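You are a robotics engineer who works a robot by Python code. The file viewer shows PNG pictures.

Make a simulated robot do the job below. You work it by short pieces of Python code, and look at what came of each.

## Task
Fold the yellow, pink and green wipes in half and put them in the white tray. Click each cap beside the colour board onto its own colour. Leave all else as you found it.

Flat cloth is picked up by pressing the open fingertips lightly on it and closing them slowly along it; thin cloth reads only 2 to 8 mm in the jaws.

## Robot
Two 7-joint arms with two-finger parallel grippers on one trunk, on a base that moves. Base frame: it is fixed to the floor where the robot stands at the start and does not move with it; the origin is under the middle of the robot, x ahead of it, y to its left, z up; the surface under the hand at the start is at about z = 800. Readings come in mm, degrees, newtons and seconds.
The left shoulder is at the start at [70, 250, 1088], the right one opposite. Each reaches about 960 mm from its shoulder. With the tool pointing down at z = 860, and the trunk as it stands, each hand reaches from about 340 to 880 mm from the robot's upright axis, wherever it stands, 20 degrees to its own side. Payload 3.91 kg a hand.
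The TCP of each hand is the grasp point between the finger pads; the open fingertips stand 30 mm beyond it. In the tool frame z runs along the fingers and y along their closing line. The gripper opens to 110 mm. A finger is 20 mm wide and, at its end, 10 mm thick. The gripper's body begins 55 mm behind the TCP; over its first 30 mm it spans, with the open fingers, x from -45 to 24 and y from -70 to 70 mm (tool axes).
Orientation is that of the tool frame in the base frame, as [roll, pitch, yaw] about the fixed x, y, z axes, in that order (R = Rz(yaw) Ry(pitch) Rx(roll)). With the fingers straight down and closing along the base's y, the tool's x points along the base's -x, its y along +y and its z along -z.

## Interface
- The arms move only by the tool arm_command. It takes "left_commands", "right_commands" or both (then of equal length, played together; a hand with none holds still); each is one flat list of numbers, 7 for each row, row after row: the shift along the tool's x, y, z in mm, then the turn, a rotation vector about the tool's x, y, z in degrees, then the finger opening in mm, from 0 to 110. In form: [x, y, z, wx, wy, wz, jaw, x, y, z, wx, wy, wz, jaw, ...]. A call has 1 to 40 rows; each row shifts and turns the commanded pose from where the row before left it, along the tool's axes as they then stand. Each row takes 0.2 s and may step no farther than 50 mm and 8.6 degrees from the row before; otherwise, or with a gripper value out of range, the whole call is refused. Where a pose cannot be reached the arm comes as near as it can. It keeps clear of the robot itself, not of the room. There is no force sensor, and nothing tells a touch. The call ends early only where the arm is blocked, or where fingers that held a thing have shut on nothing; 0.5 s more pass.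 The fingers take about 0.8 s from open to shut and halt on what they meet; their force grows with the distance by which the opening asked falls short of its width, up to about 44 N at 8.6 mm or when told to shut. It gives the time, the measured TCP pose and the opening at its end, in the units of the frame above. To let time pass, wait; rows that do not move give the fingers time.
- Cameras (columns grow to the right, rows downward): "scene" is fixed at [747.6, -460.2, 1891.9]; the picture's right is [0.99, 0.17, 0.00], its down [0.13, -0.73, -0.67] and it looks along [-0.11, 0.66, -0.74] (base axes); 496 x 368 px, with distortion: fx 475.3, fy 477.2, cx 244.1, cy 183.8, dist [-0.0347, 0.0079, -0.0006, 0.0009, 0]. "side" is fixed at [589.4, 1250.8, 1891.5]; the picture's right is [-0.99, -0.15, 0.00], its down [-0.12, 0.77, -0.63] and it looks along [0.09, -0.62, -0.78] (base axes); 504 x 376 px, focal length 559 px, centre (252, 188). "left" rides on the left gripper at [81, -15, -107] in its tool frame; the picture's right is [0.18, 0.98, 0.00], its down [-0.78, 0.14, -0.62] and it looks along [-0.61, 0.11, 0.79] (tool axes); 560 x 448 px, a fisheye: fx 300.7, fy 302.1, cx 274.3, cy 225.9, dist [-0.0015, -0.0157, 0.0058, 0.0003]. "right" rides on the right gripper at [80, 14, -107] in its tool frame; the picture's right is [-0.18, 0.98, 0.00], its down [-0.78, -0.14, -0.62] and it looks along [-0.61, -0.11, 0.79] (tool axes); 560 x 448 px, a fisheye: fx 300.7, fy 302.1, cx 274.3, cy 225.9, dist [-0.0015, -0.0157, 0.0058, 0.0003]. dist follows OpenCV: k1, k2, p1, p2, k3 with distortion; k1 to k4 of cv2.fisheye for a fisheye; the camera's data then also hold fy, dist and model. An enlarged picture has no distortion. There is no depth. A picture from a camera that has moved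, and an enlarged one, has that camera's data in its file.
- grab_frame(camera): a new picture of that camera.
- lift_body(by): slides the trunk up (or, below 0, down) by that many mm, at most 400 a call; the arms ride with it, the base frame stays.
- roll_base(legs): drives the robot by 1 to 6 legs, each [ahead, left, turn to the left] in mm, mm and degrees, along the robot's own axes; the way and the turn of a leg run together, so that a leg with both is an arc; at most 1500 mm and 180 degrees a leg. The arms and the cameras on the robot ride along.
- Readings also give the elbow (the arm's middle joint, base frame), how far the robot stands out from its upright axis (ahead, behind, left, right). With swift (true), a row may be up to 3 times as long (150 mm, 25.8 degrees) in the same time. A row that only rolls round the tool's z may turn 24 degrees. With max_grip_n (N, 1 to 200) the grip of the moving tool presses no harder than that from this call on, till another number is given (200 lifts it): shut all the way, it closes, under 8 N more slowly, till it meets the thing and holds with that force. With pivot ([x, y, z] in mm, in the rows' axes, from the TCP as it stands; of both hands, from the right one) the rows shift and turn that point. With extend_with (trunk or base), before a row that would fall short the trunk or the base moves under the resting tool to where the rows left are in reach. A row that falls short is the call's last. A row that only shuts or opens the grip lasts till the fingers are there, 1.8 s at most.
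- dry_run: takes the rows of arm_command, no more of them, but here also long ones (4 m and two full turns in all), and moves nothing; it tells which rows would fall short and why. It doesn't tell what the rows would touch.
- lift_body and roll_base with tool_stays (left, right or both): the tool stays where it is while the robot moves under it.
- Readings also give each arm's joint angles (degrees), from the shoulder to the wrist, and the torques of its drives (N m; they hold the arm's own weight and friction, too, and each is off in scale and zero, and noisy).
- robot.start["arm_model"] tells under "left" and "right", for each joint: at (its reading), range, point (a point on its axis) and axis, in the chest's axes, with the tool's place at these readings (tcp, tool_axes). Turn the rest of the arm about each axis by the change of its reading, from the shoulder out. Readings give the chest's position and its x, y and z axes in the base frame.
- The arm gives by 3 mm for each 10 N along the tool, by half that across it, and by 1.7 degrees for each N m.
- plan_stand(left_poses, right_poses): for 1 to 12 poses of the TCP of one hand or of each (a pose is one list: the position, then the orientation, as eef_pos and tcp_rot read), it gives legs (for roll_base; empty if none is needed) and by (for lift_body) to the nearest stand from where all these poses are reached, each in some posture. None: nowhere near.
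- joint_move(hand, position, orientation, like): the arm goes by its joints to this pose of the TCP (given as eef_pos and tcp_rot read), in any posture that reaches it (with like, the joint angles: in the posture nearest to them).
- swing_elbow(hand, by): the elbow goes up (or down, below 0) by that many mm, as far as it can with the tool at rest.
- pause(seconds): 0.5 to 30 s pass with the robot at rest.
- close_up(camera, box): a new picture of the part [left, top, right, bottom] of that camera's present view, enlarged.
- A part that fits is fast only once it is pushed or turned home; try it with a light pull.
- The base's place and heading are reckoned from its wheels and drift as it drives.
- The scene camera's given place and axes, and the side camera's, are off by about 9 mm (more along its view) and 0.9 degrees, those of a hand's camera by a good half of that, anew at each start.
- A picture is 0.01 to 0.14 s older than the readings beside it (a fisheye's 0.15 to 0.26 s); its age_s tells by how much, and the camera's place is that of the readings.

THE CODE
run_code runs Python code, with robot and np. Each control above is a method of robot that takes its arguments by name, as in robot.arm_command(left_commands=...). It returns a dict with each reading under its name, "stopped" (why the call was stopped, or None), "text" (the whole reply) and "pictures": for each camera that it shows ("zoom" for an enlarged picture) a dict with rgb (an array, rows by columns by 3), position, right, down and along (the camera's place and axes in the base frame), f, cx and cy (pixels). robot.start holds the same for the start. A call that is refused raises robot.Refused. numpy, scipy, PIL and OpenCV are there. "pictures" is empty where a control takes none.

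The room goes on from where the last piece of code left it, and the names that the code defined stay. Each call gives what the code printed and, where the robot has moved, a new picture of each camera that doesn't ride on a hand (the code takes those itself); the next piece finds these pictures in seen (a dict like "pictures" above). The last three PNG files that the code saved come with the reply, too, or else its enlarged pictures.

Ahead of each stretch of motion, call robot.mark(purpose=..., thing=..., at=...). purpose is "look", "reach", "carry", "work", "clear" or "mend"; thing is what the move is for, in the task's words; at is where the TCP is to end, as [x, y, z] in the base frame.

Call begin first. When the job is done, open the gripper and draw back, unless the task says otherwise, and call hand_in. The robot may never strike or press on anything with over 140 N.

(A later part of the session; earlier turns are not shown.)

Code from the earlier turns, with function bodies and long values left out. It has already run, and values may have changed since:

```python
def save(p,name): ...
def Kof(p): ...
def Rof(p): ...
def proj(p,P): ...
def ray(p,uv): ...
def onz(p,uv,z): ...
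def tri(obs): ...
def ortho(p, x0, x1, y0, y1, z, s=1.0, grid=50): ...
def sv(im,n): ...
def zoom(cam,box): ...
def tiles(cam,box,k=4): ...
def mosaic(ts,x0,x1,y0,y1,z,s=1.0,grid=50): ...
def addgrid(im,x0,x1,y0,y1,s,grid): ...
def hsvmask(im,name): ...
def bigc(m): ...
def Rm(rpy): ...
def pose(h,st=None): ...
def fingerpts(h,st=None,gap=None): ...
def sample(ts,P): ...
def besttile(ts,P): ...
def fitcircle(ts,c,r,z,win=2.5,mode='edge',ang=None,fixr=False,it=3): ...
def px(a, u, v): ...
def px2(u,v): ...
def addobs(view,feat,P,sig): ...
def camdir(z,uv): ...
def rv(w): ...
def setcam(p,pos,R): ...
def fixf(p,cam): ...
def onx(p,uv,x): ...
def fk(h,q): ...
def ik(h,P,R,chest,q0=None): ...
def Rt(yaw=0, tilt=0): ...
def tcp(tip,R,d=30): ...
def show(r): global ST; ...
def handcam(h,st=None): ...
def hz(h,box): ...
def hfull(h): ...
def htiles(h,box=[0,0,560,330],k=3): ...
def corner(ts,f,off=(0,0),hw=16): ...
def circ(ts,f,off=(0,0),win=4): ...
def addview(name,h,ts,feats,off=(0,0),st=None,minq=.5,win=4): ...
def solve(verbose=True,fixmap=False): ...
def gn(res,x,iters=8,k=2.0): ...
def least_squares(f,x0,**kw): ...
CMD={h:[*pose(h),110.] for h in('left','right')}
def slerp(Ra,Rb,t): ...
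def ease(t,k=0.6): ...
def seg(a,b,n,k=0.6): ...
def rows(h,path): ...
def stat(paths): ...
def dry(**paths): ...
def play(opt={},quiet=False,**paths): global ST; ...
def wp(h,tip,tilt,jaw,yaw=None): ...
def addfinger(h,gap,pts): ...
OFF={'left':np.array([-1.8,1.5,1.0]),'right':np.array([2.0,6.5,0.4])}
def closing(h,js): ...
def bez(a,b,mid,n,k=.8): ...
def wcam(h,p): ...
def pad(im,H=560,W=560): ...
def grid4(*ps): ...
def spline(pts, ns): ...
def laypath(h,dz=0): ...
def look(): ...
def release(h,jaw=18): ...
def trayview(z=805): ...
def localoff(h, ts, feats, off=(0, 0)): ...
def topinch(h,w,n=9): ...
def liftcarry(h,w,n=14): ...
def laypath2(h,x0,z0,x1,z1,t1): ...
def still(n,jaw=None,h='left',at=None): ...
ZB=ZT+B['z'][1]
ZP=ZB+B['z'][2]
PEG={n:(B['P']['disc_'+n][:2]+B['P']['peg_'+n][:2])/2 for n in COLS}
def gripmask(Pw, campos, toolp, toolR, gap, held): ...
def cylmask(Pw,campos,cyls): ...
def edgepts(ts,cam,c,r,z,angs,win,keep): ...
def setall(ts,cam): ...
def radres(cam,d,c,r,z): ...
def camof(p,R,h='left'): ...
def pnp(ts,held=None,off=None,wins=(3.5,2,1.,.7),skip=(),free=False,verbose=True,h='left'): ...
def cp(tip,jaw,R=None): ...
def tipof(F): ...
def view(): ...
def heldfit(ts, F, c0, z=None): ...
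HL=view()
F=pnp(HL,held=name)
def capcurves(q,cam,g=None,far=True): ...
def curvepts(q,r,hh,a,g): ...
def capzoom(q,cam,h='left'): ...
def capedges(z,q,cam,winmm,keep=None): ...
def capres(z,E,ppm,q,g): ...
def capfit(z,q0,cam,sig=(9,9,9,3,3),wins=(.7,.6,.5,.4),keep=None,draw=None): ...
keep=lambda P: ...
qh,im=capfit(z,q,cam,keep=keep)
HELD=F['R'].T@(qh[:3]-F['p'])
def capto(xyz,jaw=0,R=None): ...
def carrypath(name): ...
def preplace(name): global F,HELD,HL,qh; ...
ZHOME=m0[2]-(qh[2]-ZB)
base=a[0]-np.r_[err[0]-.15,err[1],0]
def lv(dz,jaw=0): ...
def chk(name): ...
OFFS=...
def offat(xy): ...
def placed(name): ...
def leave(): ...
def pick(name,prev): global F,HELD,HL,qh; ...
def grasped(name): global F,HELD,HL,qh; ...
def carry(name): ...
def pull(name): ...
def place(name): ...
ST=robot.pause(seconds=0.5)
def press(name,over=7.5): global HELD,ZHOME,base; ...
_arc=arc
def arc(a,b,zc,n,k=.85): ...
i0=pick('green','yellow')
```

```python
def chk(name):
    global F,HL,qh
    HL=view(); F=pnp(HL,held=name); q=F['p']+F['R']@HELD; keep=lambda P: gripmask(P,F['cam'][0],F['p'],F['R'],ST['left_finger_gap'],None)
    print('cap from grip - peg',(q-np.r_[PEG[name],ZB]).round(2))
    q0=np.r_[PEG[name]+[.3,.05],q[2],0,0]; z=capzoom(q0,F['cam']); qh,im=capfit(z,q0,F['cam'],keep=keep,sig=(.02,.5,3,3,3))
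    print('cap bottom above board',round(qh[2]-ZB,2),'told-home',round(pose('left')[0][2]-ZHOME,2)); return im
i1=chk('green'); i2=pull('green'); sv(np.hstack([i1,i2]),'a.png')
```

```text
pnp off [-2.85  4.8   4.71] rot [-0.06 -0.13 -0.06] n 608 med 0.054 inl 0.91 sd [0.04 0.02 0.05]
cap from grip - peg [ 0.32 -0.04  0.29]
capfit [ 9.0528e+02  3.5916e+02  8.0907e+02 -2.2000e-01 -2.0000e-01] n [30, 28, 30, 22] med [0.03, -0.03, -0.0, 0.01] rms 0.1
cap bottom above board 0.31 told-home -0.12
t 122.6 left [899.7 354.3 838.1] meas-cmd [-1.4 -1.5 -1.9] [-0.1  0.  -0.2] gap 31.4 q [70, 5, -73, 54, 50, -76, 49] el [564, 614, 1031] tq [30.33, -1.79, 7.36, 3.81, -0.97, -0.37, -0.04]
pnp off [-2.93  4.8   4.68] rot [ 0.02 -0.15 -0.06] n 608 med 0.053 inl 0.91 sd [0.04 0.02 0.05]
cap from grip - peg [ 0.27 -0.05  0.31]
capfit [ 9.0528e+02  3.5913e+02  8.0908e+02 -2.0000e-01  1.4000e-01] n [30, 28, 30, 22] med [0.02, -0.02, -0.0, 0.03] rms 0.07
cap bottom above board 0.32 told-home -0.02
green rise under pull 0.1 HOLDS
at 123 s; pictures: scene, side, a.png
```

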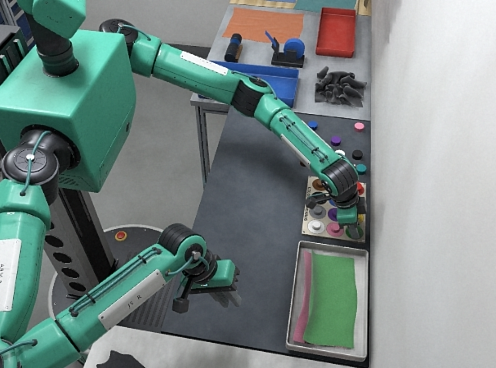

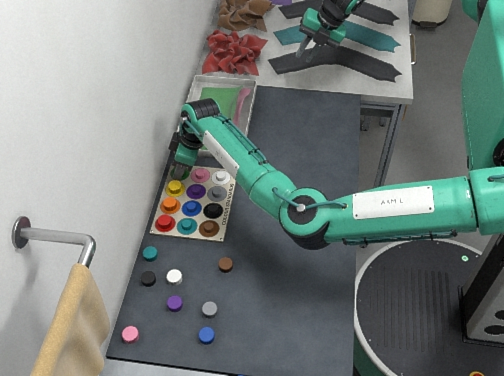

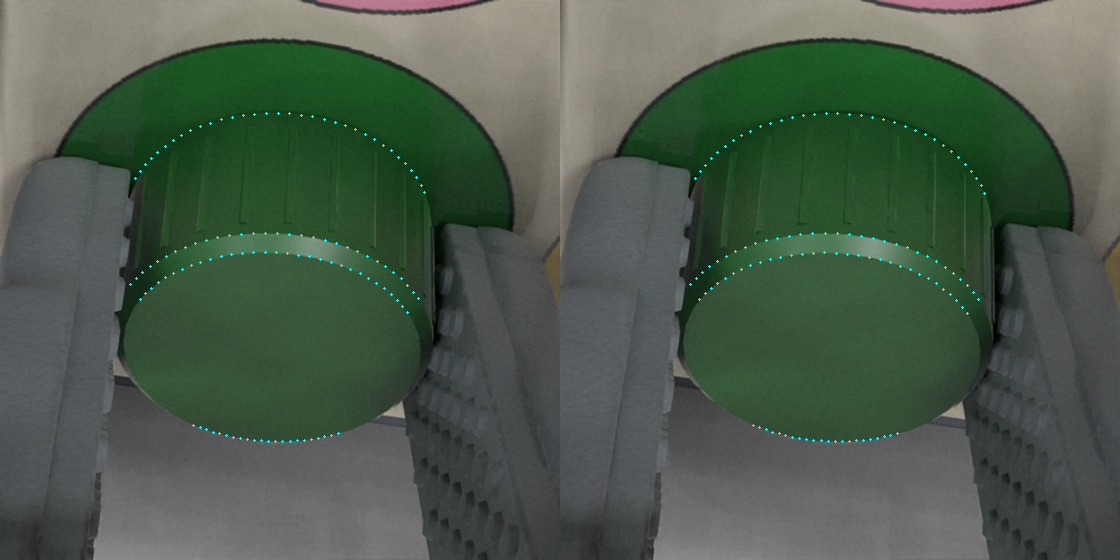

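```python
i0=pick('teal','green')
sv(np.hstack([pad(hfull('left')['rgb']),i0]),'a.png')
sv(place('teal'),'b.png')
```

```text
t 128.0 left [911.9 601.1 831.1] meas-cmd [-1.5 -0.2  1.5] [ 0.2  0.1 -0.2] gap 31.4 q [66, 29, -69, 64, 57, -72, 33] el [519, 780, 1028] tq [25.89, 1.3, 7.16, 3.17, -0.36, 0.02, -0.04]
pnp off [-2.61  3.16  4.03] rot [-0.11  0.06 -0.06] n 536 med 0.047 inl 0.99 sd [0.03 0.02 0.02]
tip [1.61 0.13 7.7 ]
cap at [917.78 604.46] n 41 33 res -0.01 0.0 inl 0.99
capfit [ 9.1783e+02  6.0453e+02  7.9972e+02 -5.0000e-02  1.8000e-01] n [31, 29, 31, 22] med [0.02, 0.02, -0.03, 0.02] rms 0.04
HELD [ 3.98  0.25 36.21] z over table 0.51
t 130.5 left [845.4 514.2 855.5] meas-cmd [-1.4 -0.4  1.1] [ 0.1  0.2 -0.3] gap 31.4 q [66, 29, -72, 81, 54, -79, 50] el [519, 781, 1027] tq [24.92, 0.35, 7.9, 2.53, -0.35, -0.05, -0.02]
pnp off [-3.57  3.93  3.57] rot [-0.   -0.03  0.02] n 845 med 0.057 inl 0.96 sd [0.02 0.02 0.02]
capfit [ 8.5029e+02  5.1827e+02  8.2395e+02 -1.2000e-01  1.5000e-01] n [31, 28, 30, 22] med [0.02, 0.02, 0.02, 0.03] rms 0.06
held now [ 3.95  0.12 35.91] was [ 3.98  0.25 36.21] cap-peg [-1.2   0.68  4.45]
t 132.4 left [846.1 513.4 840.7] meas-cmd [-2.  -0.6  8.7] [ 0.1 -0.2 -0.3] gap 31.4 q [65, 29, -72, 80, 52, -78, 49] el [517, 777, 1020] tq [18.57, -1.01, 4.19, 1.09, 0.05, -0.02, -0.09]
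pnp off [-3.3   3.99  3.81] rot [-0.   -0.01  0.03] n 795 med 0.052 inl 0.95 sd [0.02 0.02 0.02]
cap from grip - peg [ 0.01 -0.06  0.69]
capfit [ 8.5179e+02  5.1757e+02  8.0913e+02 -8.0000e-02 -1.1000e-01] n [31, 29, 30, 22] med [0.03, 0.01, -0.02, 0.02] rms 0.07
cap bottom above board 0.37 told-home 0.09
t 133.3 left [846.3 513.4 840.8] meas-cmd [-1.8 -0.6 -1.9] [ 0.1  0.2 -0.3] gap 31.4 q [65, 29, -72, 80, 53, -78, 49] el [517, 778, 1020] tq [29.27, 0.5, 10.41, 3.95, -0.76, 0.09, -0.08]
pnp off [-3.32  4.01  3.82] rot [-0.03 -0.11  0.02] n 795 med 0.052 inl 0.96 sd [0.02 0.02 0.02]
cap from grip - peg [ 0.   -0.06  0.76]
capfit [ 8.5179e+02  5.1758e+02  8.0917e+02 -6.0000e-02  6.0000e-02] n [31, 28, 30, 22] med [0.02, 0.02, -0.03, 0.02] rms 0.05
cap bottom above board 0.41 told-home 0.19
teal rise under pull 0.1 HOLDS
at 133 s; pictures: scene, side, a.png, b.png
```

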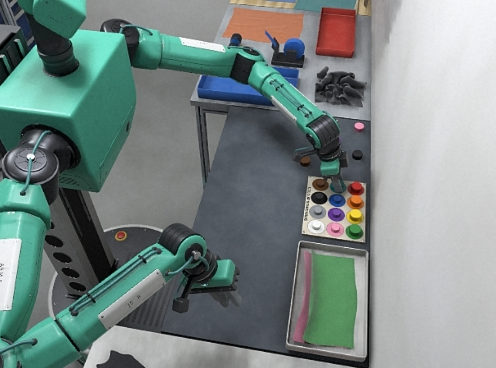

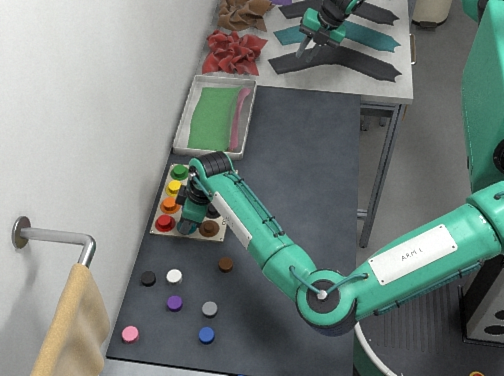

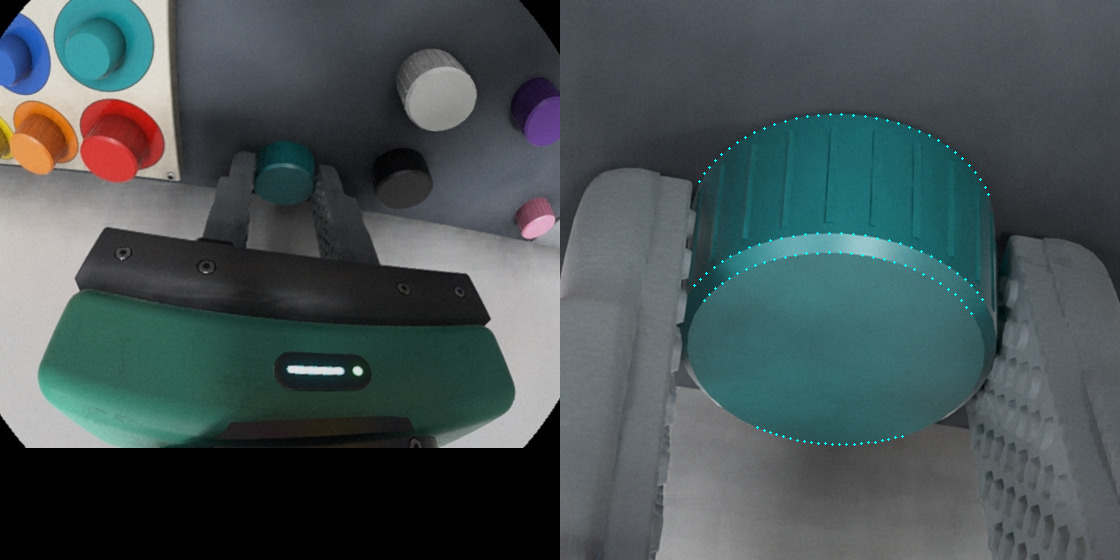

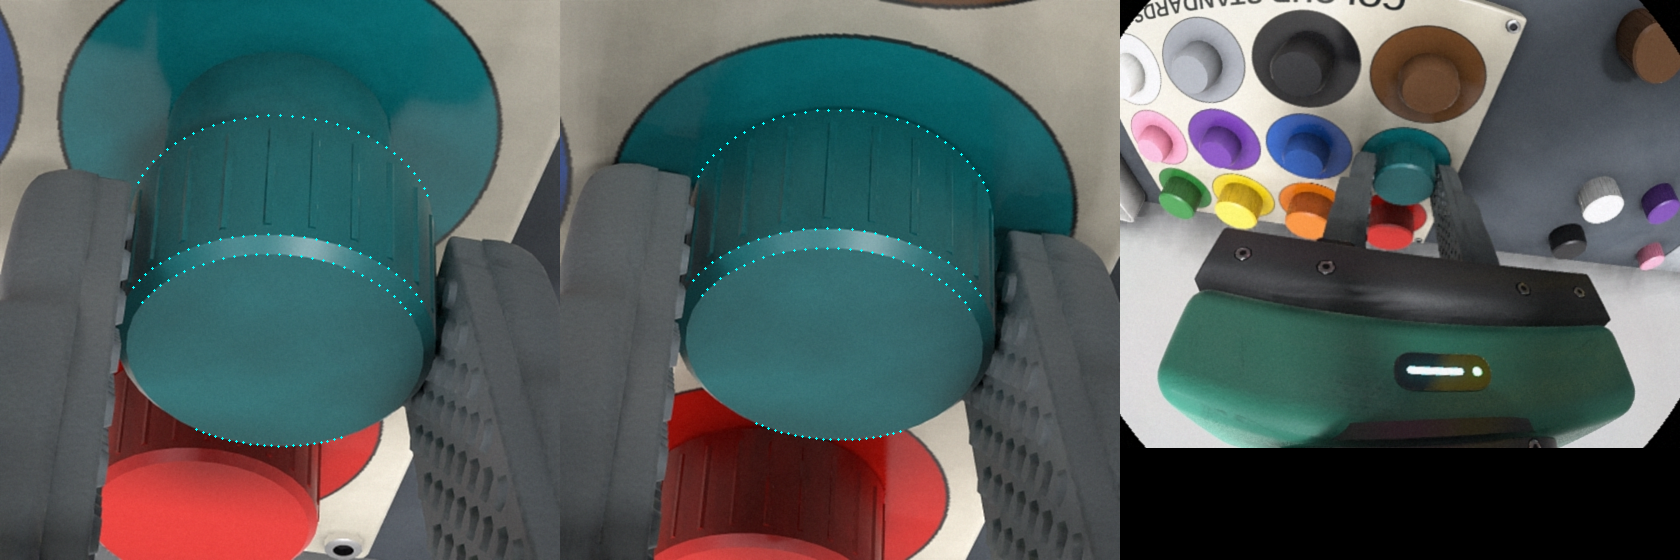

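```python
i0=pick('blue','teal')
sv(np.hstack([pad(hfull('left')['rgb']),i0]),'a.png')
sv(place('blue'),'b.png')
```

```text
t 139.0 left [746.2 777.2 831.6] meas-cmd [-1.2 -0.3  1.1] [-0.1  0.1 -0.2] gap 31.0 q [55, 63, -66, 96, 63, -66, 34] el [355, 952, 1060] tq [17.46, 7.41, 8.93, 1.97, -0.4, -0.05, -0.04]
pnp off [-3.13  3.04  2.04] rot [-0.28  0.16 -0.06] n 105 med 0.046 inl 0.94 sd [0.16 0.09 0.18]
tip [1.34 0.28 6.93]
cap at [753.52 780.49] n 41 34 res 0.06 0.13 inl 0.97
capfit [ 7.5277e+02  7.8038e+02  8.0051e+02 -3.0000e-02  1.3000e-01] n [30, 28, 29, 22] med [0.03, -0.02, -0.02, -0.02] rms 0.04
HELD [ 2.59  0.25 35.05] z over table 1.3
t 143.3 left [845.  460.7 853.7] meas-cmd [-1.3 -0.6  0.9] [ 0.2 -0.1 -0.2] gap 31.0 q [67, 23, -72, 79, 52, -81, 53] el [535, 742, 1023] tq [25.28, -0.45, 7.73, 2.92, -0.31, 0.02, -0.1]
pnp off [-3.76  3.23  3.83] rot [ 0.08 -0.01  0.01] n 658 med 0.054 inl 0.94 sd [0.02 0.02 0.02]
capfit [ 8.5079e+02  4.6420e+02  8.2390e+02  3.6000e-01 -2.2000e-01] n [30, 28, 30, 22] med [-0.02, -0.03, 0.02, 0.02] rms 0.06
held now [ 2.59  0.15 34.86] was [ 2.59  0.25 35.05] cap-peg [-0.92 -0.5   4.41]
t 145.2 left [845.3 460.2 839. ] meas-cmd [-2.1 -1.6  8.6] [ 0.1 -0.4 -0.3] gap 31.0 q [66, 23, -73, 78, 50, -79, 52] el [532, 740, 1015] tq [17.58, 0.64, 2.93, -0.26, -0.23, -0.54, -0.02]
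pnp off [-3.28  4.36  3.99] rot [-0.04  0.03 -0.04] n 606 med 0.052 inl 0.92 sd [0.02 0.02 0.02]
cap from grip - peg [ 0.01 -0.01  0.65]
capfit [ 8.5201e+02  4.6467e+02  8.0914e+02 -3.0000e-02 -3.5000e-01] n [30, 28, 30, 22] med [0.04, 0.02, -0.03, 0.02] rms 0.08
cap bottom above board 0.39 told-home 0.15
t 146.1 left [845.5 460.3 839.1] meas-cmd [-1.9 -1.5 -1.9] [-0.1 -0.1 -0.3] gap 31.0 q [66, 23, -72, 78, 51, -79, 52] el [532, 741, 1015] tq [27.53, 1.27, 9.33, 2.69, -1.13, -0.16, -0.12]
pnp off [-3.27  4.28  3.95] rot [ 0.16  0.05 -0.03] n 606 med 0.052 inl 0.93 sd [0.02 0.02 0.02]
cap from grip - peg [0.03 0.   0.66]
capfit [8.5201e+02 4.6471e+02 8.0915e+02 3.0000e-02 1.0000e-01] n [30, 28, 30, 22] med [0.03, -0.0, -0.03, 0.01] rms 0.06
cap bottom above board 0.4 told-home 0.25
blue rise under pull 0.1 HOLDS
at 146 s; pictures: scene, side, a.png, b.png
```

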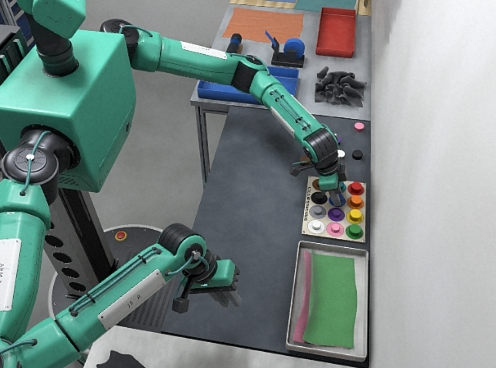

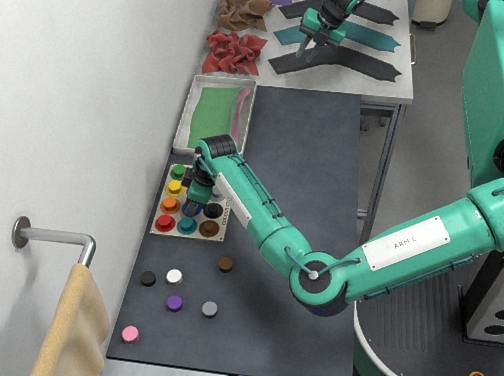

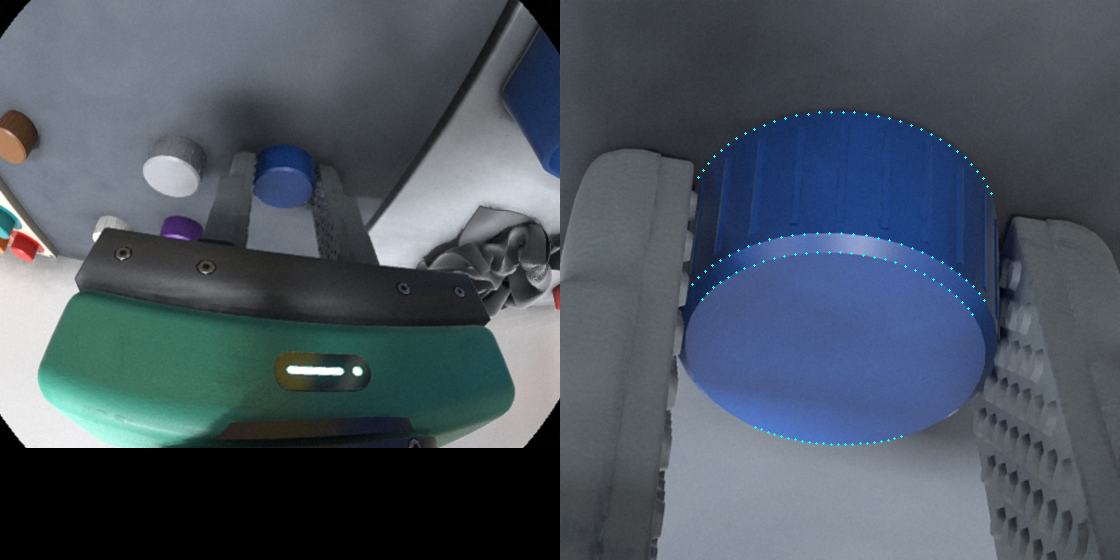

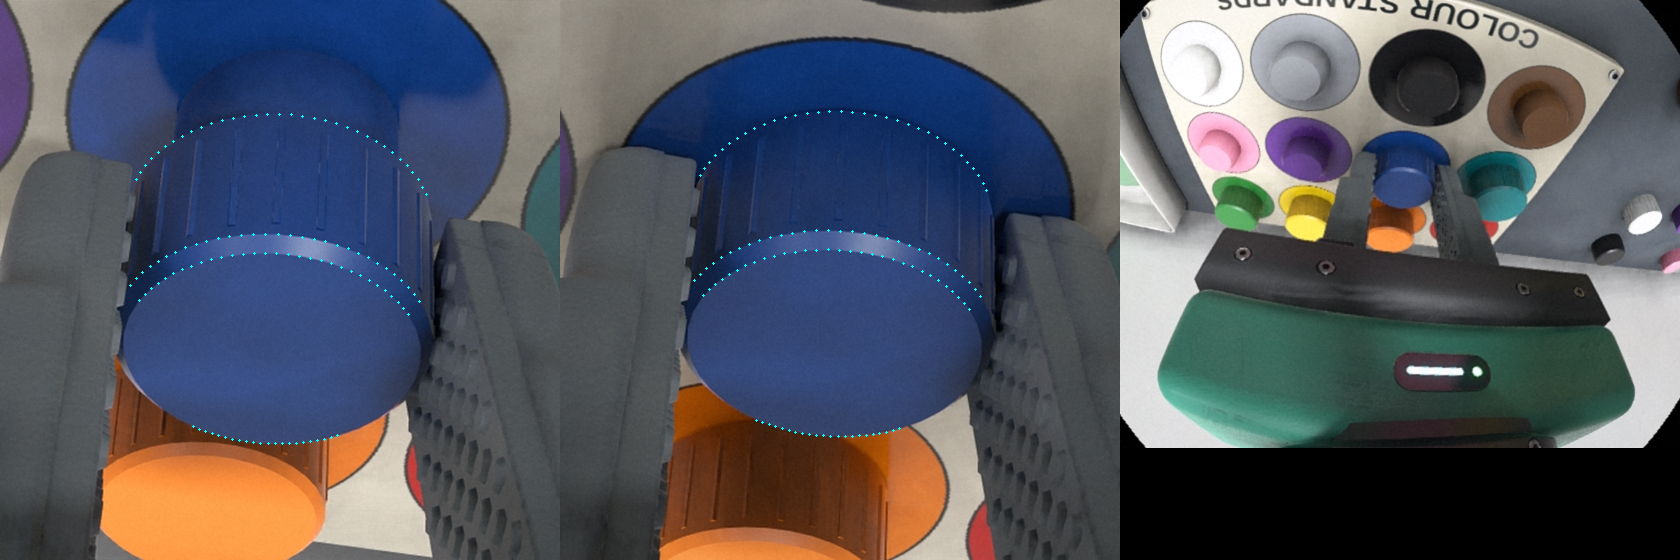

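```python
BIAS=np.array([-1.1,-.6,.95]); OFFS.append((np.array([752,780.]),np.array([-3.1,3.0,2.0])))
i0=pick('purple','blue')
sv(np.hstack([pad(hfull('left')['rgb']),i0]),'a.png')
sv(place('purple'),'b.png')
```

```text
t 152.1 left [828.3 716.2 831.3] meas-cmd [-1.   0.4  1.4] [ 0.   0.2 -0.1] gap 31.4 q [61, 49, -68, 83, 61, -70, 33] el [435, 892, 1038] tq [22.13, 4.11, 8.18, 3.3, -0.33, -0.14, -0.05]
pnp off [-2.99  2.37  2.91] rot [-0.06  0.07  0.  ] n 254 med 0.065 inl 0.93 sd [0.05 0.04 0.06]
tip [1.88 0.25 6.76]
cap at [833.94 718.75] n 42 34 res -0.01 0.0 inl 0.99
capfit [8.3413e+02 7.1876e+02 7.9954e+02 2.0000e-02 1.7000e-01] n [30, 29, 30, 22] med [0.02, 0.02, 0.02, 0.02] rms 0.04
HELD [ 3.4   0.24 35.61] z over table 0.33
t 156.0 left [845.3 407.1 853.9] meas-cmd [-2.1 -1.1  0.8] [ 0.1 -0.1 -0.1] gap 31.4 q [67, 17, -73, 75, 50, -82, 55] el [547, 700, 1020] tq [26.03, -1.77, 7.92, 3.27, -0.46, -0.1, -0.04]
pnp off [-3.23  4.75  3.86] rot [-0.   -0.05 -0.07] n 557 med 0.055 inl 0.88 sd [0.03 0.02 0.03]
capfit [ 8.5113e+02  4.1201e+02  8.2336e+02  8.0000e-02 -2.3000e-01] n [29, 28, 29, 22] med [0.02, 0.01, -0.02, 0.02] rms 0.06
held now [ 3.34  0.13 35.42] was [ 3.4   0.24 35.61] cap-peg [-0.77  0.19  3.86]
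t 157.9 left [846.3 406.9 839.6] meas-cmd [-2.  -1.1  8.3] [-0.1 -0.4 -0. ] gap 31.4 q [67, 17, -74, 74, 50, -80, 56] el [546, 698, 1016] tq [18.11, -1.77, 3.16, 0.77, 0.22, -0.32, -0.04]
pnp off [-3.39  4.79  3.97] rot [ 0.03 -0.03 -0.05] n 506 med 0.053 inl 0.86 sd [0.03 0.02 0.03]
cap from grip - peg [ 0.24 -0.06  0.45]
capfit [ 8.5220e+02  4.1175e+02  8.0912e+02 -1.9000e-01 -9.0000e-02] n [30, 28, 28, 22] med [0.03, -0.03, -0.03, 0.01] rms 0.09
cap bottom above board 0.36 told-home -0.0
t 158.8 left [846.6 406.9 839.7] meas-cmd [-1.7 -1.1 -1.9] [-0.1  0.1 -0.1] gap 31.4 q [67, 17, -74, 74, 50, -80, 55] el [547, 698, 1016] tq [30.46, -1.45, 9.94, 3.58, -1.21, 0.17, -0.17]
pnp off [-3.47  4.82  3.9 ] rot [-0.03 -0.15 -0.  ] n 508 med 0.056 inl 0.87 sd [0.03 0.02 0.03]
cap from grip - peg [ 0.22 -0.07  0.42]
capfit [ 8.5220e+02  4.1179e+02  8.0913e+02 -6.0000e-02  1.2000e-01] n [30, 28, 29, 22] med [0.03, -0.02, -0.02, 0.01] rms 0.07
cap bottom above board 0.38 told-home 0.1
purple rise under pull 0.1 HOLDS
at 159 s; pictures: scene, side, a.png, b.png
```

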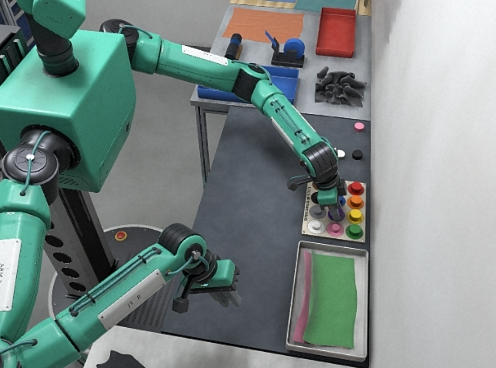

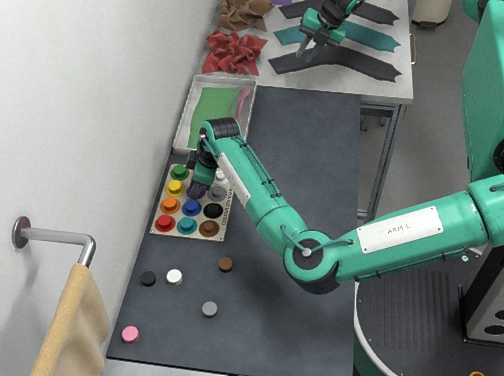

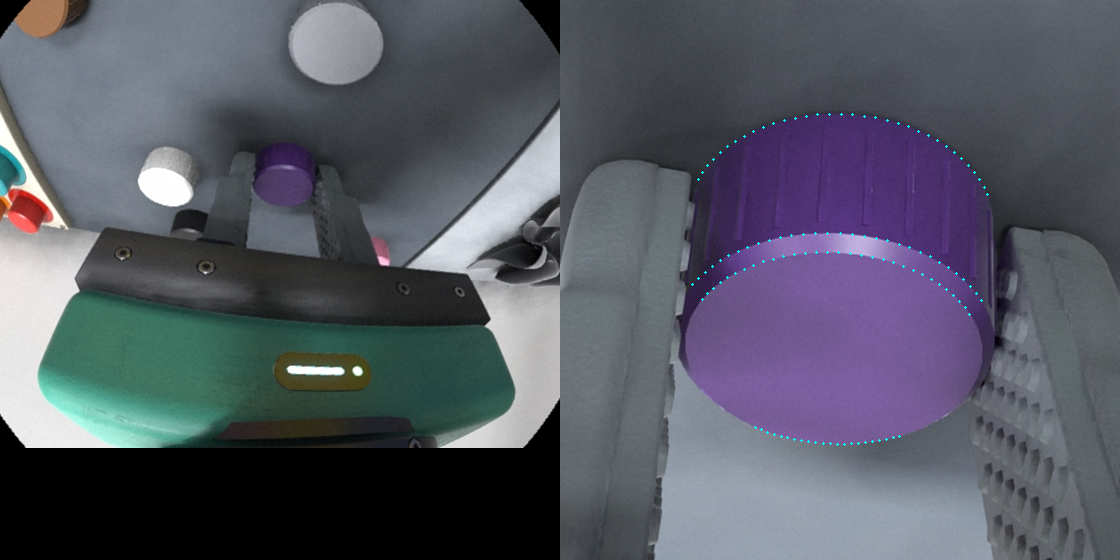

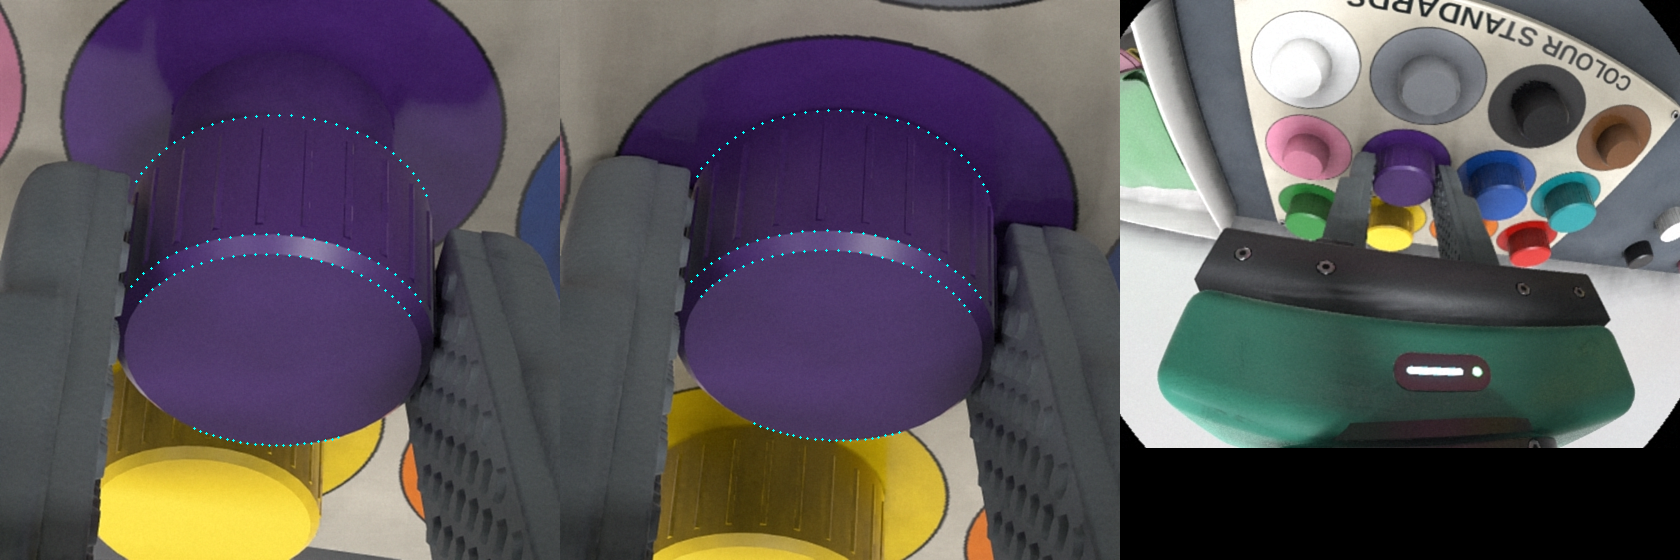

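```python
def carry(name):
    OFF['left']=offat(PEG[name]); pl_=carrypath(name)
    d=robot.dry_run(left_commands=rows('left',pl_)); assert 'every row' in d['text'],d['text']
    robot.mark(purpose='carry',thing=name+' cap',at=pl_[-1][0].round().tolist())
    r=play(left=pl_); assert not r['stopped'] and r['left_finger_gap']>29
    im=preplace(name); assert F['inl']>.72; OFFS.append((PEG[name].copy(),F['off']+[0,.3,0])); return im
i0=pick('pink','purple')
sv(np.hstack([pad(hfull('left')['rgb']),i0]),'a.png')
sv(place('pink'),'b.png')
```

```text
t 165.4 left [901.6 797.6 830.8] meas-cmd [-1.6 -0.7  1. ] [ 0.1  0.2 -0.1] gap 31.7 q [64, 43, -64, 58, 66, -67, 14] el [469, 859, 1041] tq [24.57, 5.13, 6.57, 2.64, -0.23, 0.05, -0.04]
pnp off [-0.69  2.34  3.86] rot [-0.13  0.05 -0.06] n 92 med 0.045 inl 1.0 sd [0.15 0.13 0.17]
tip [ 1.35 -0.12  6.51]
cap at [906.02 800.21] n 43 34 res 0.01 0.05 inl 0.99
capfit [ 9.0568e+02  7.9984e+02  8.0008e+02 -2.7200e+00  2.8000e-01] n [30, 29, 29, 22] med [0.02, -0.03, 0.02, 0.02] rms 0.05
HELD [ 5.01 -0.16 34.19] z over table 0.87
t 170.8 left [847.1 354.3 853.3] meas-cmd [-2.2 -1.   1.1] [ 0.2 -0.1 -0. ] gap 31.7 q [68, 10, -75, 70, 49, -82, 57] el [558, 654, 1025] tq [25.8, -3.09, 7.68, 2.93, -0.38, -0.12, -0.13]
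pnp off [-3.16  4.59  3.96] rot [-0.03 -0.14 -0.09] n 529 med 0.055 inl 0.86 sd [0.05 0.03 0.08]
capfit [ 8.5127e+02  3.5870e+02  8.2360e+02 -2.3800e+00 -2.7000e-01] n [28, 29, 31, 22] med [-0.01, 0.01, 0.01, 0.02] rms 0.05
held now [ 4.76 -0.28 34.12] was [ 5.01 -0.16 34.19] cap-peg [-0.78 -0.27  4.1 ]
t 172.7 left [848.1 354.  838.4] meas-cmd [-2.1 -1.5  8.2] [ 0.3 -0.4 -0.1] gap 31.4 q [67, 10, -75, 68, 48, -80, 57] el [556, 650, 1018] tq [18.16, -3.17, 3.63, 1.02, 0.56, -0.28, -0.05]
pnp off [-3.29  4.95  4.32] rot [-0.02 -0.14 -0.08] n 488 med 0.052 inl 0.85 sd [0.05 0.04 0.08]
cap from grip - peg [ 0.28 -0.16  0.34]
capfit [ 8.5235e+02  3.5888e+02  8.0921e+02 -1.6400e+00 -4.4000e-01] n [30, 28, 29, 22] med [0.08, -0.02, -0.02, 0.02] rms 0.11
cap bottom above board 0.45 told-home -0.36
t 173.6 left [848.3 353.9 838.5] meas-cmd [-1.9 -1.6 -1.9] [ 0.4 -0.  -0.2] gap 31.4 q [68, 10, -75, 69, 48, -80, 57] el [556, 651, 1018] tq [30.09, -2.71, 8.93, 4.28, -0.72, -0.09, 0.0]
pnp off [-3.33  5.    4.3 ] rot [-0.07 -0.2  -0.02] n 491 med 0.055 inl 0.85 sd [0.05 0.04 0.08]
cap from grip - peg [ 0.23 -0.19  0.38]
capfit [ 8.5235e+02  3.5891e+02  8.0924e+02 -1.4100e+00 -3.2000e-01] n [29, 28, 28, 22] med [0.24, -0.03, 0.02, 0.02] rms 0.12
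cap bottom above board 0.49 told-home -0.26
pink rise under pull 0.1 HOLDS
at 174 s; pictures: scene, side, a.png, b.png
```

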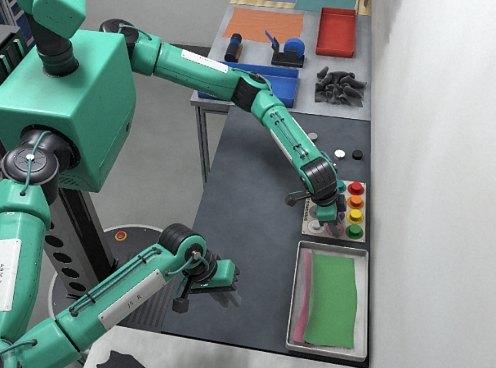

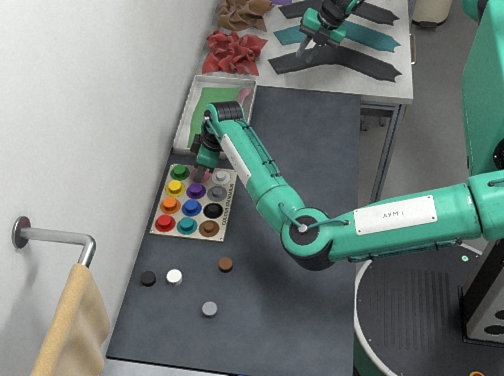

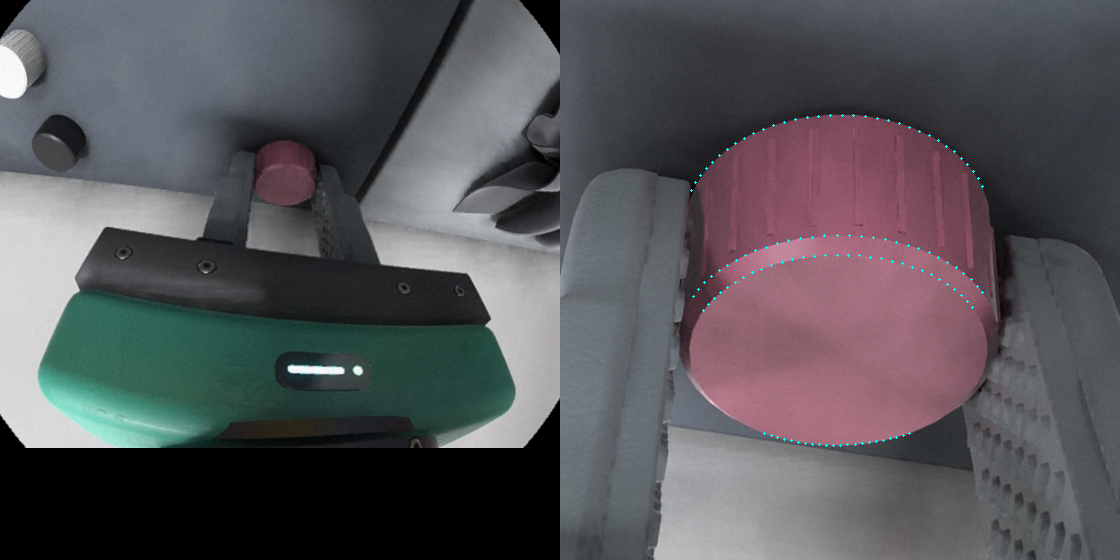

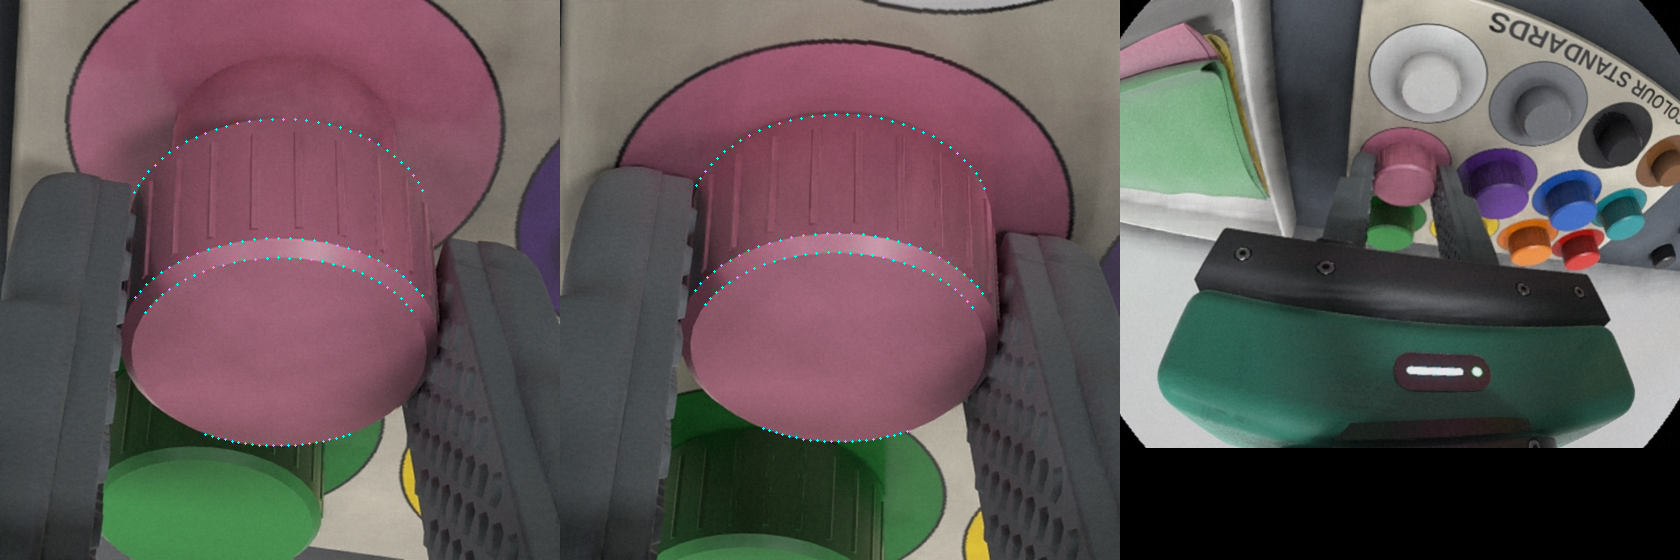

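```python
BIAS=np.array([-1.5,-.7,1.0])
i0=pick('brown','pink')
sv(np.hstack([pad(hfull('left')['rgb']),i0]),'a.png')
sv(place('brown'),'b.png')
```

```text
t 179.4 left [738.3 604.7 830.7] meas-cmd [-1.1 -0.6  0.9] [ 0.   0.1 -0.2] gap 31.4 q [58, 48, -71, 104, 52, -77, 54] el [431, 888, 1023] tq [19.62, 2.81, 7.79, 3.05, -0.34, -0.09, 0.03]
pnp off [-3.64  4.19  2.77] rot [-0.13  0.13 -0.09] n 178 med 0.082 inl 1.0 sd [0.07 0.08 0.05]
tip [1.95 0.26 6.03]
cap at [743.   608.64] n 41 34 res -0.08 -0.14 inl 0.99
capfit [ 7.4382e+02  6.0893e+02  7.9895e+02 -1.0000e-01  1.2000e-01] n [30, 28, 30, 22] med [0.02, -0.0, -0.02, 0.02] rms 0.03
HELD [ 3.06  0.17 35.58] z over table -0.26
t 181.9 left [792.2 512.4 854.6] meas-cmd [-2.1 -1.5  1.2] [-0.  -0.1 -0.2] gap 31.4 q [64, 34, -72, 93, 52, -82, 56] el [499, 808, 1018] tq [22.85, 1.19, 8.61, 3.07, -0.34, -0.08, -0.12]
pnp off [-3.62  4.22  3.28] rot [ 0.    0.06 -0.04] n 465 med 0.071 inl 0.97 sd [0.04 0.04 0.03]
capfit [ 7.9764e+02  5.1673e+02  8.2366e+02  5.0000e-02 -1.4000e-01] n [30, 28, 30, 22] med [0.02, -0.03, 0.02, 0.02] rms 0.06
held now [ 3.21  0.15 35.26] was [ 3.06  0.17 35.58] cap-peg [-0.94 -0.63  4.16]
t 183.8 left [792.9 512.9 840.2] meas-cmd [-2.4 -1.6  8.9] [ 0.1 -0.3 -0.2] gap 31.4 q [63, 33, -72, 92, 51, -81, 56] el [497, 806, 1011] tq [15.47, 0.73, 3.0, -0.16, 0.1, -0.26, -0.05]
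pnp off [-3.49  4.32  3.41] rot [-0.1  -0.02 -0.04] n 420 med 0.07 inl 0.95 sd [0.04 0.04 0.03]
cap from grip - peg [ 0.08 -0.02  0.67]
capfit [ 7.9887e+02  5.1735e+02  8.0925e+02 -6.0000e-02 -4.1000e-01] n [30, 28, 29, 22] med [0.03, 0.02, -0.03, 0.02] rms 0.06
cap bottom above board 0.49 told-home 0.2
t 184.9 left [793.1 513.  840.3] meas-cmd [-2.2 -1.5 -1.9] [-0.2  0.  -0.3] gap 31.4 q [63, 34, -72, 92, 51, -81, 56] el [497, 807, 1011] tq [26.79, 1.58, 11.21, 3.03, -1.26, 0.05, -0.1]
pnp off [-3.43  4.28  3.37] rot [0.04 0.04 0.  ] n 420 med 0.069 inl 0.95 sd [0.04 0.04 0.03]
cap from grip - peg [ 0.11 -0.06  0.67]
capfit [7.9887e+02 5.1736e+02 8.0926e+02 9.0000e-02 1.4000e-01] n [30, 28, 29, 22] med [0.03, -0.02, -0.02, 0.03] rms 0.05
cap bottom above board 0.51 told-home 0.3
brown rise under pull 0.1 HOLDS
at 185 s; pictures: scene, side, a.png, b.png
```

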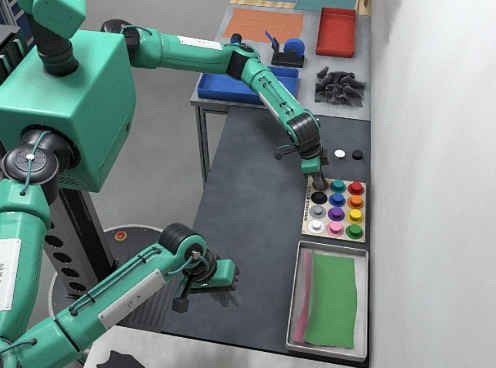

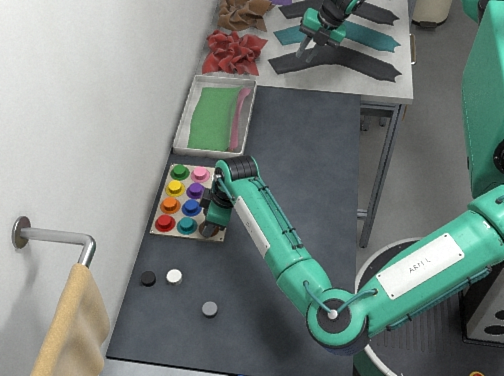

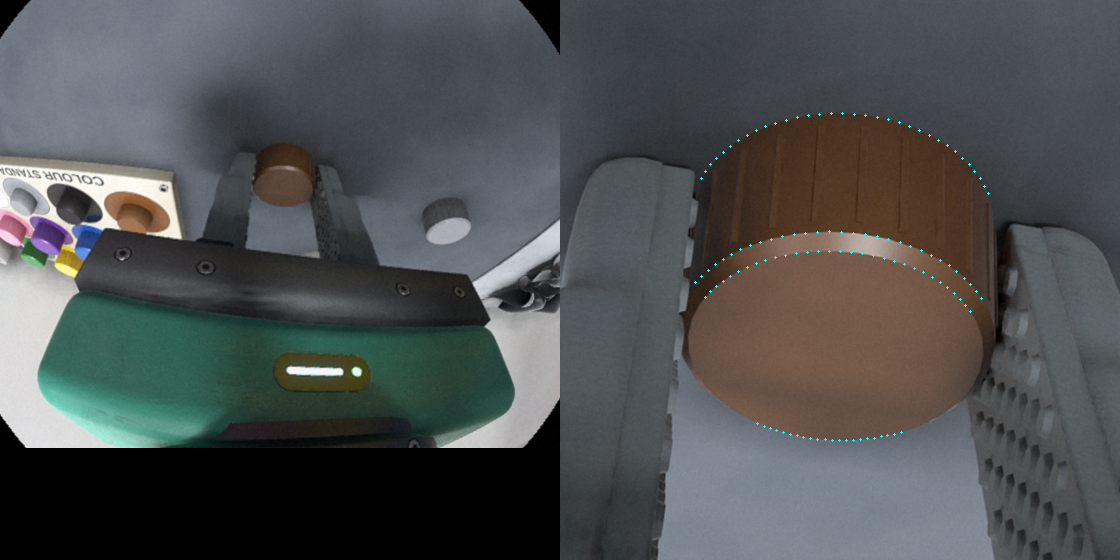

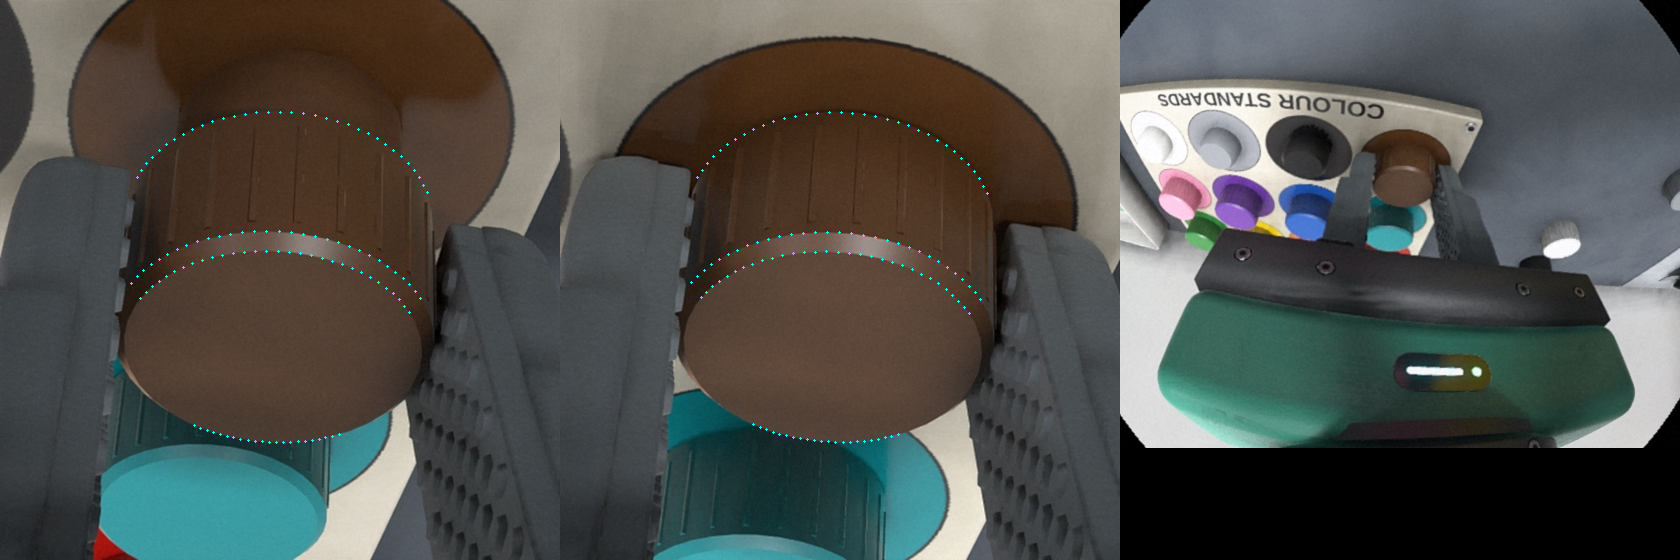

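```python
i0=pick('black','brown')
sv(np.hstack([pad(hfull('left')['rgb']),i0]),'a.png')
```

```text
t 189.8 left [900.2 663.8 830.2] meas-cmd [-1.4 -1.   0.9] [ 0.2 -0.  -0.3] gap 31.4 q [65, 36, -68, 67, 59, -70, 29] el [496, 820, 1031] tq [25.55, 2.83, 7.67, 2.7, -0.31, -0.01, -0.01]
pnp off [-2.57  2.46  3.64] rot [-0.21  0.08 -0.06] n 231 med 0.045 inl 0.99 sd [0.05 0.05 0.09]
tip [ 2.21 -0.82  6.43]
cap at [905.26 666.38] n 42 34 res -0.06 -0.09 inl 0.93
capfit [ 9.0555e+02  6.6647e+02  7.9945e+02 -6.0000e-02  1.5000e-01] n [31, 29, 31, 22] med [0.02, 0.02, 0.02, -0.01] rms 0.06
HELD [ 4.28  0.28 35.04] z over table 0.24
at 190 s; pictures: scene, side, a.png
```

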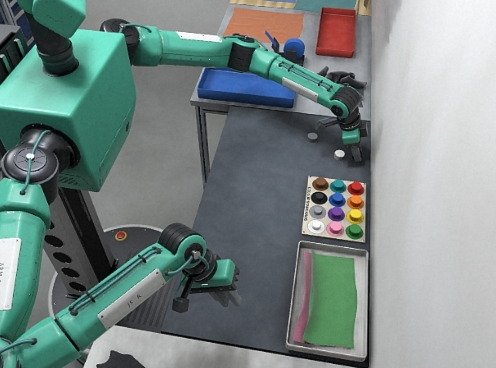

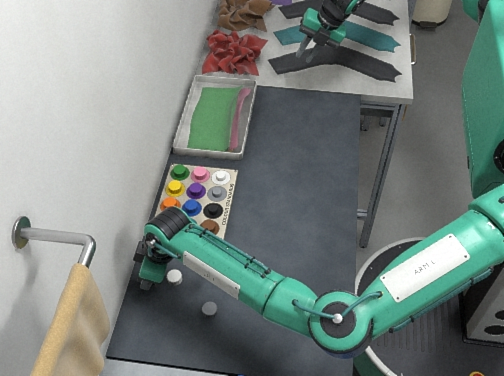

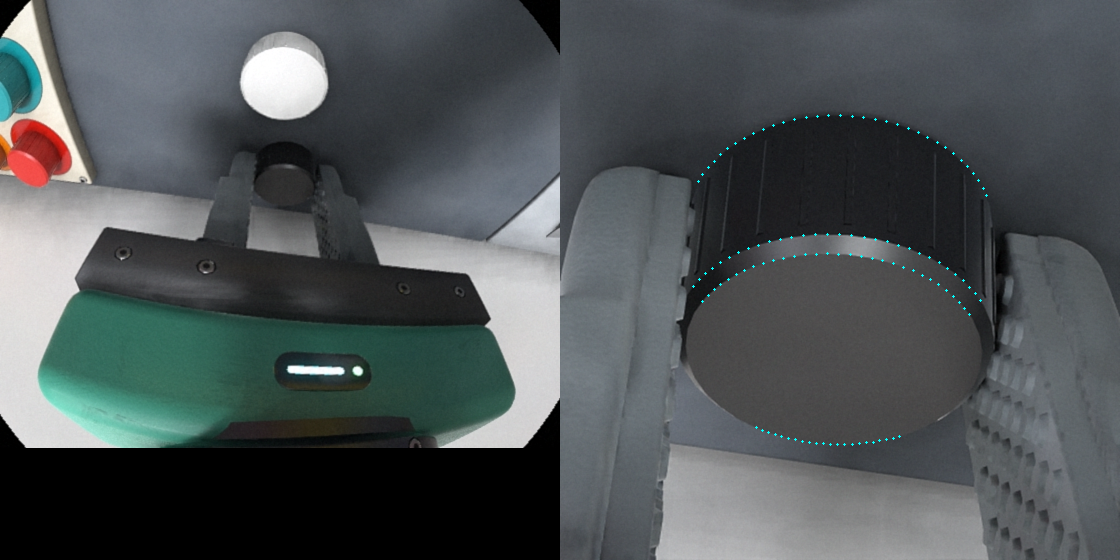

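```python
def preplace(name):
    global F,HL,HELD,qh
    HL=view(); F=pnp(HL,held=name); q0=np.r_[F['p']+F['R']@HELD,0,0]; keep=lambda P: gripmask(P,F['cam'][0],F['p'],F['R'],ST['left_finger_gap'],None)
    z=capzoom(q0,F['cam']); qh,im=capfit(z,q0,F['cam'],keep=keep,sig=(.4,.4,.4,3,3)); print('held now',(F['R'].T@(qh[:3]-F['p'])).round(2),'was',HELD.round(2),'cap-peg',(qh[:3]-np.r_[PEG[name],ZP]).round(2))
    return im
sv(place('black'),'b.png')
```

```text
t 192.9 left [793.8 458.5 853.5] meas-cmd [-2.1 -2.2  0.3] [ 0.1  0.1 -0.3] gap 31.4 q [64, 27, -73, 90, 50, -84, 59] el [519, 767, 1013] tq [23.93, -0.73, 8.15, 2.94, -0.53, -0.03, 0.03]
pnp off [-3.48  5.24  4.26] rot [ 0.02  0.   -0.01] n 323 med 0.06 inl 0.94 sd [0.04 0.05 0.04]
capfit [7.9841e+02 4.6389e+02 8.2350e+02 2.0000e-02 1.9000e-01] n [30, 28, 29, 22] med [0.02, -0.0, 0.01, 0.0] rms 0.07
held now [ 4.05  0.13 34.97] was [ 4.28  0.28 35.04] cap-peg [-0.37 -0.47  4.01]
t 194.8 left [794.1 459.6 839.9] meas-cmd [-2.3 -1.5  8.6] [ 0.2 -0.2 -0.3] gap 31.4 q [64, 27, -74, 89, 49, -82, 59] el [518, 766, 1010] tq [15.81, -0.99, 2.74, 1.77, 0.51, 0.2, 0.03]
pnp off [-3.46  4.69  3.57] rot [-0.06 -0.01  0.06] n 267 med 0.051 inl 0.9 sd [0.05 0.05 0.05]
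cap from grip - peg [0.14 0.09 0.5 ]
capfit [ 7.9908e+02  4.6441e+02  8.0909e+02 -1.5000e-01 -9.0000e-02] n [30, 28, 30, 22] med [0.02, 0.02, -0.01, 0.02] rms 0.05
cap bottom above board 0.33 told-home 0.85
t 195.7 left [794.1 459.7 839.9] meas-cmd [-2.3 -1.4 -2. ] [-0.2  0.  -0.4] gap 31.4 q [64, 27, -74, 89, 50, -82, 59] el [517, 768, 1009] tq [25.58, -0.28, 10.12, 3.7, -0.78, -0.03, -0.04]
pnp off [-3.41  4.65  3.63] rot [ 0.11 -0.04  0.05] n 267 med 0.046 inl 0.9 sd [0.04 0.05 0.05]
cap from grip - peg [0.09 0.03 0.53]
capfit [7.9908e+02 4.6441e+02 8.0909e+02 5.0000e-02 1.5000e-01] n [30, 27, 30, 22] med [0.02, -0.02, -0.0, 0.02] rms 0.05
cap bottom above board 0.34 told-home 0.85
black rise under pull 0.0 HOLDS
at 196 s; pictures: scene, side, b.png
```

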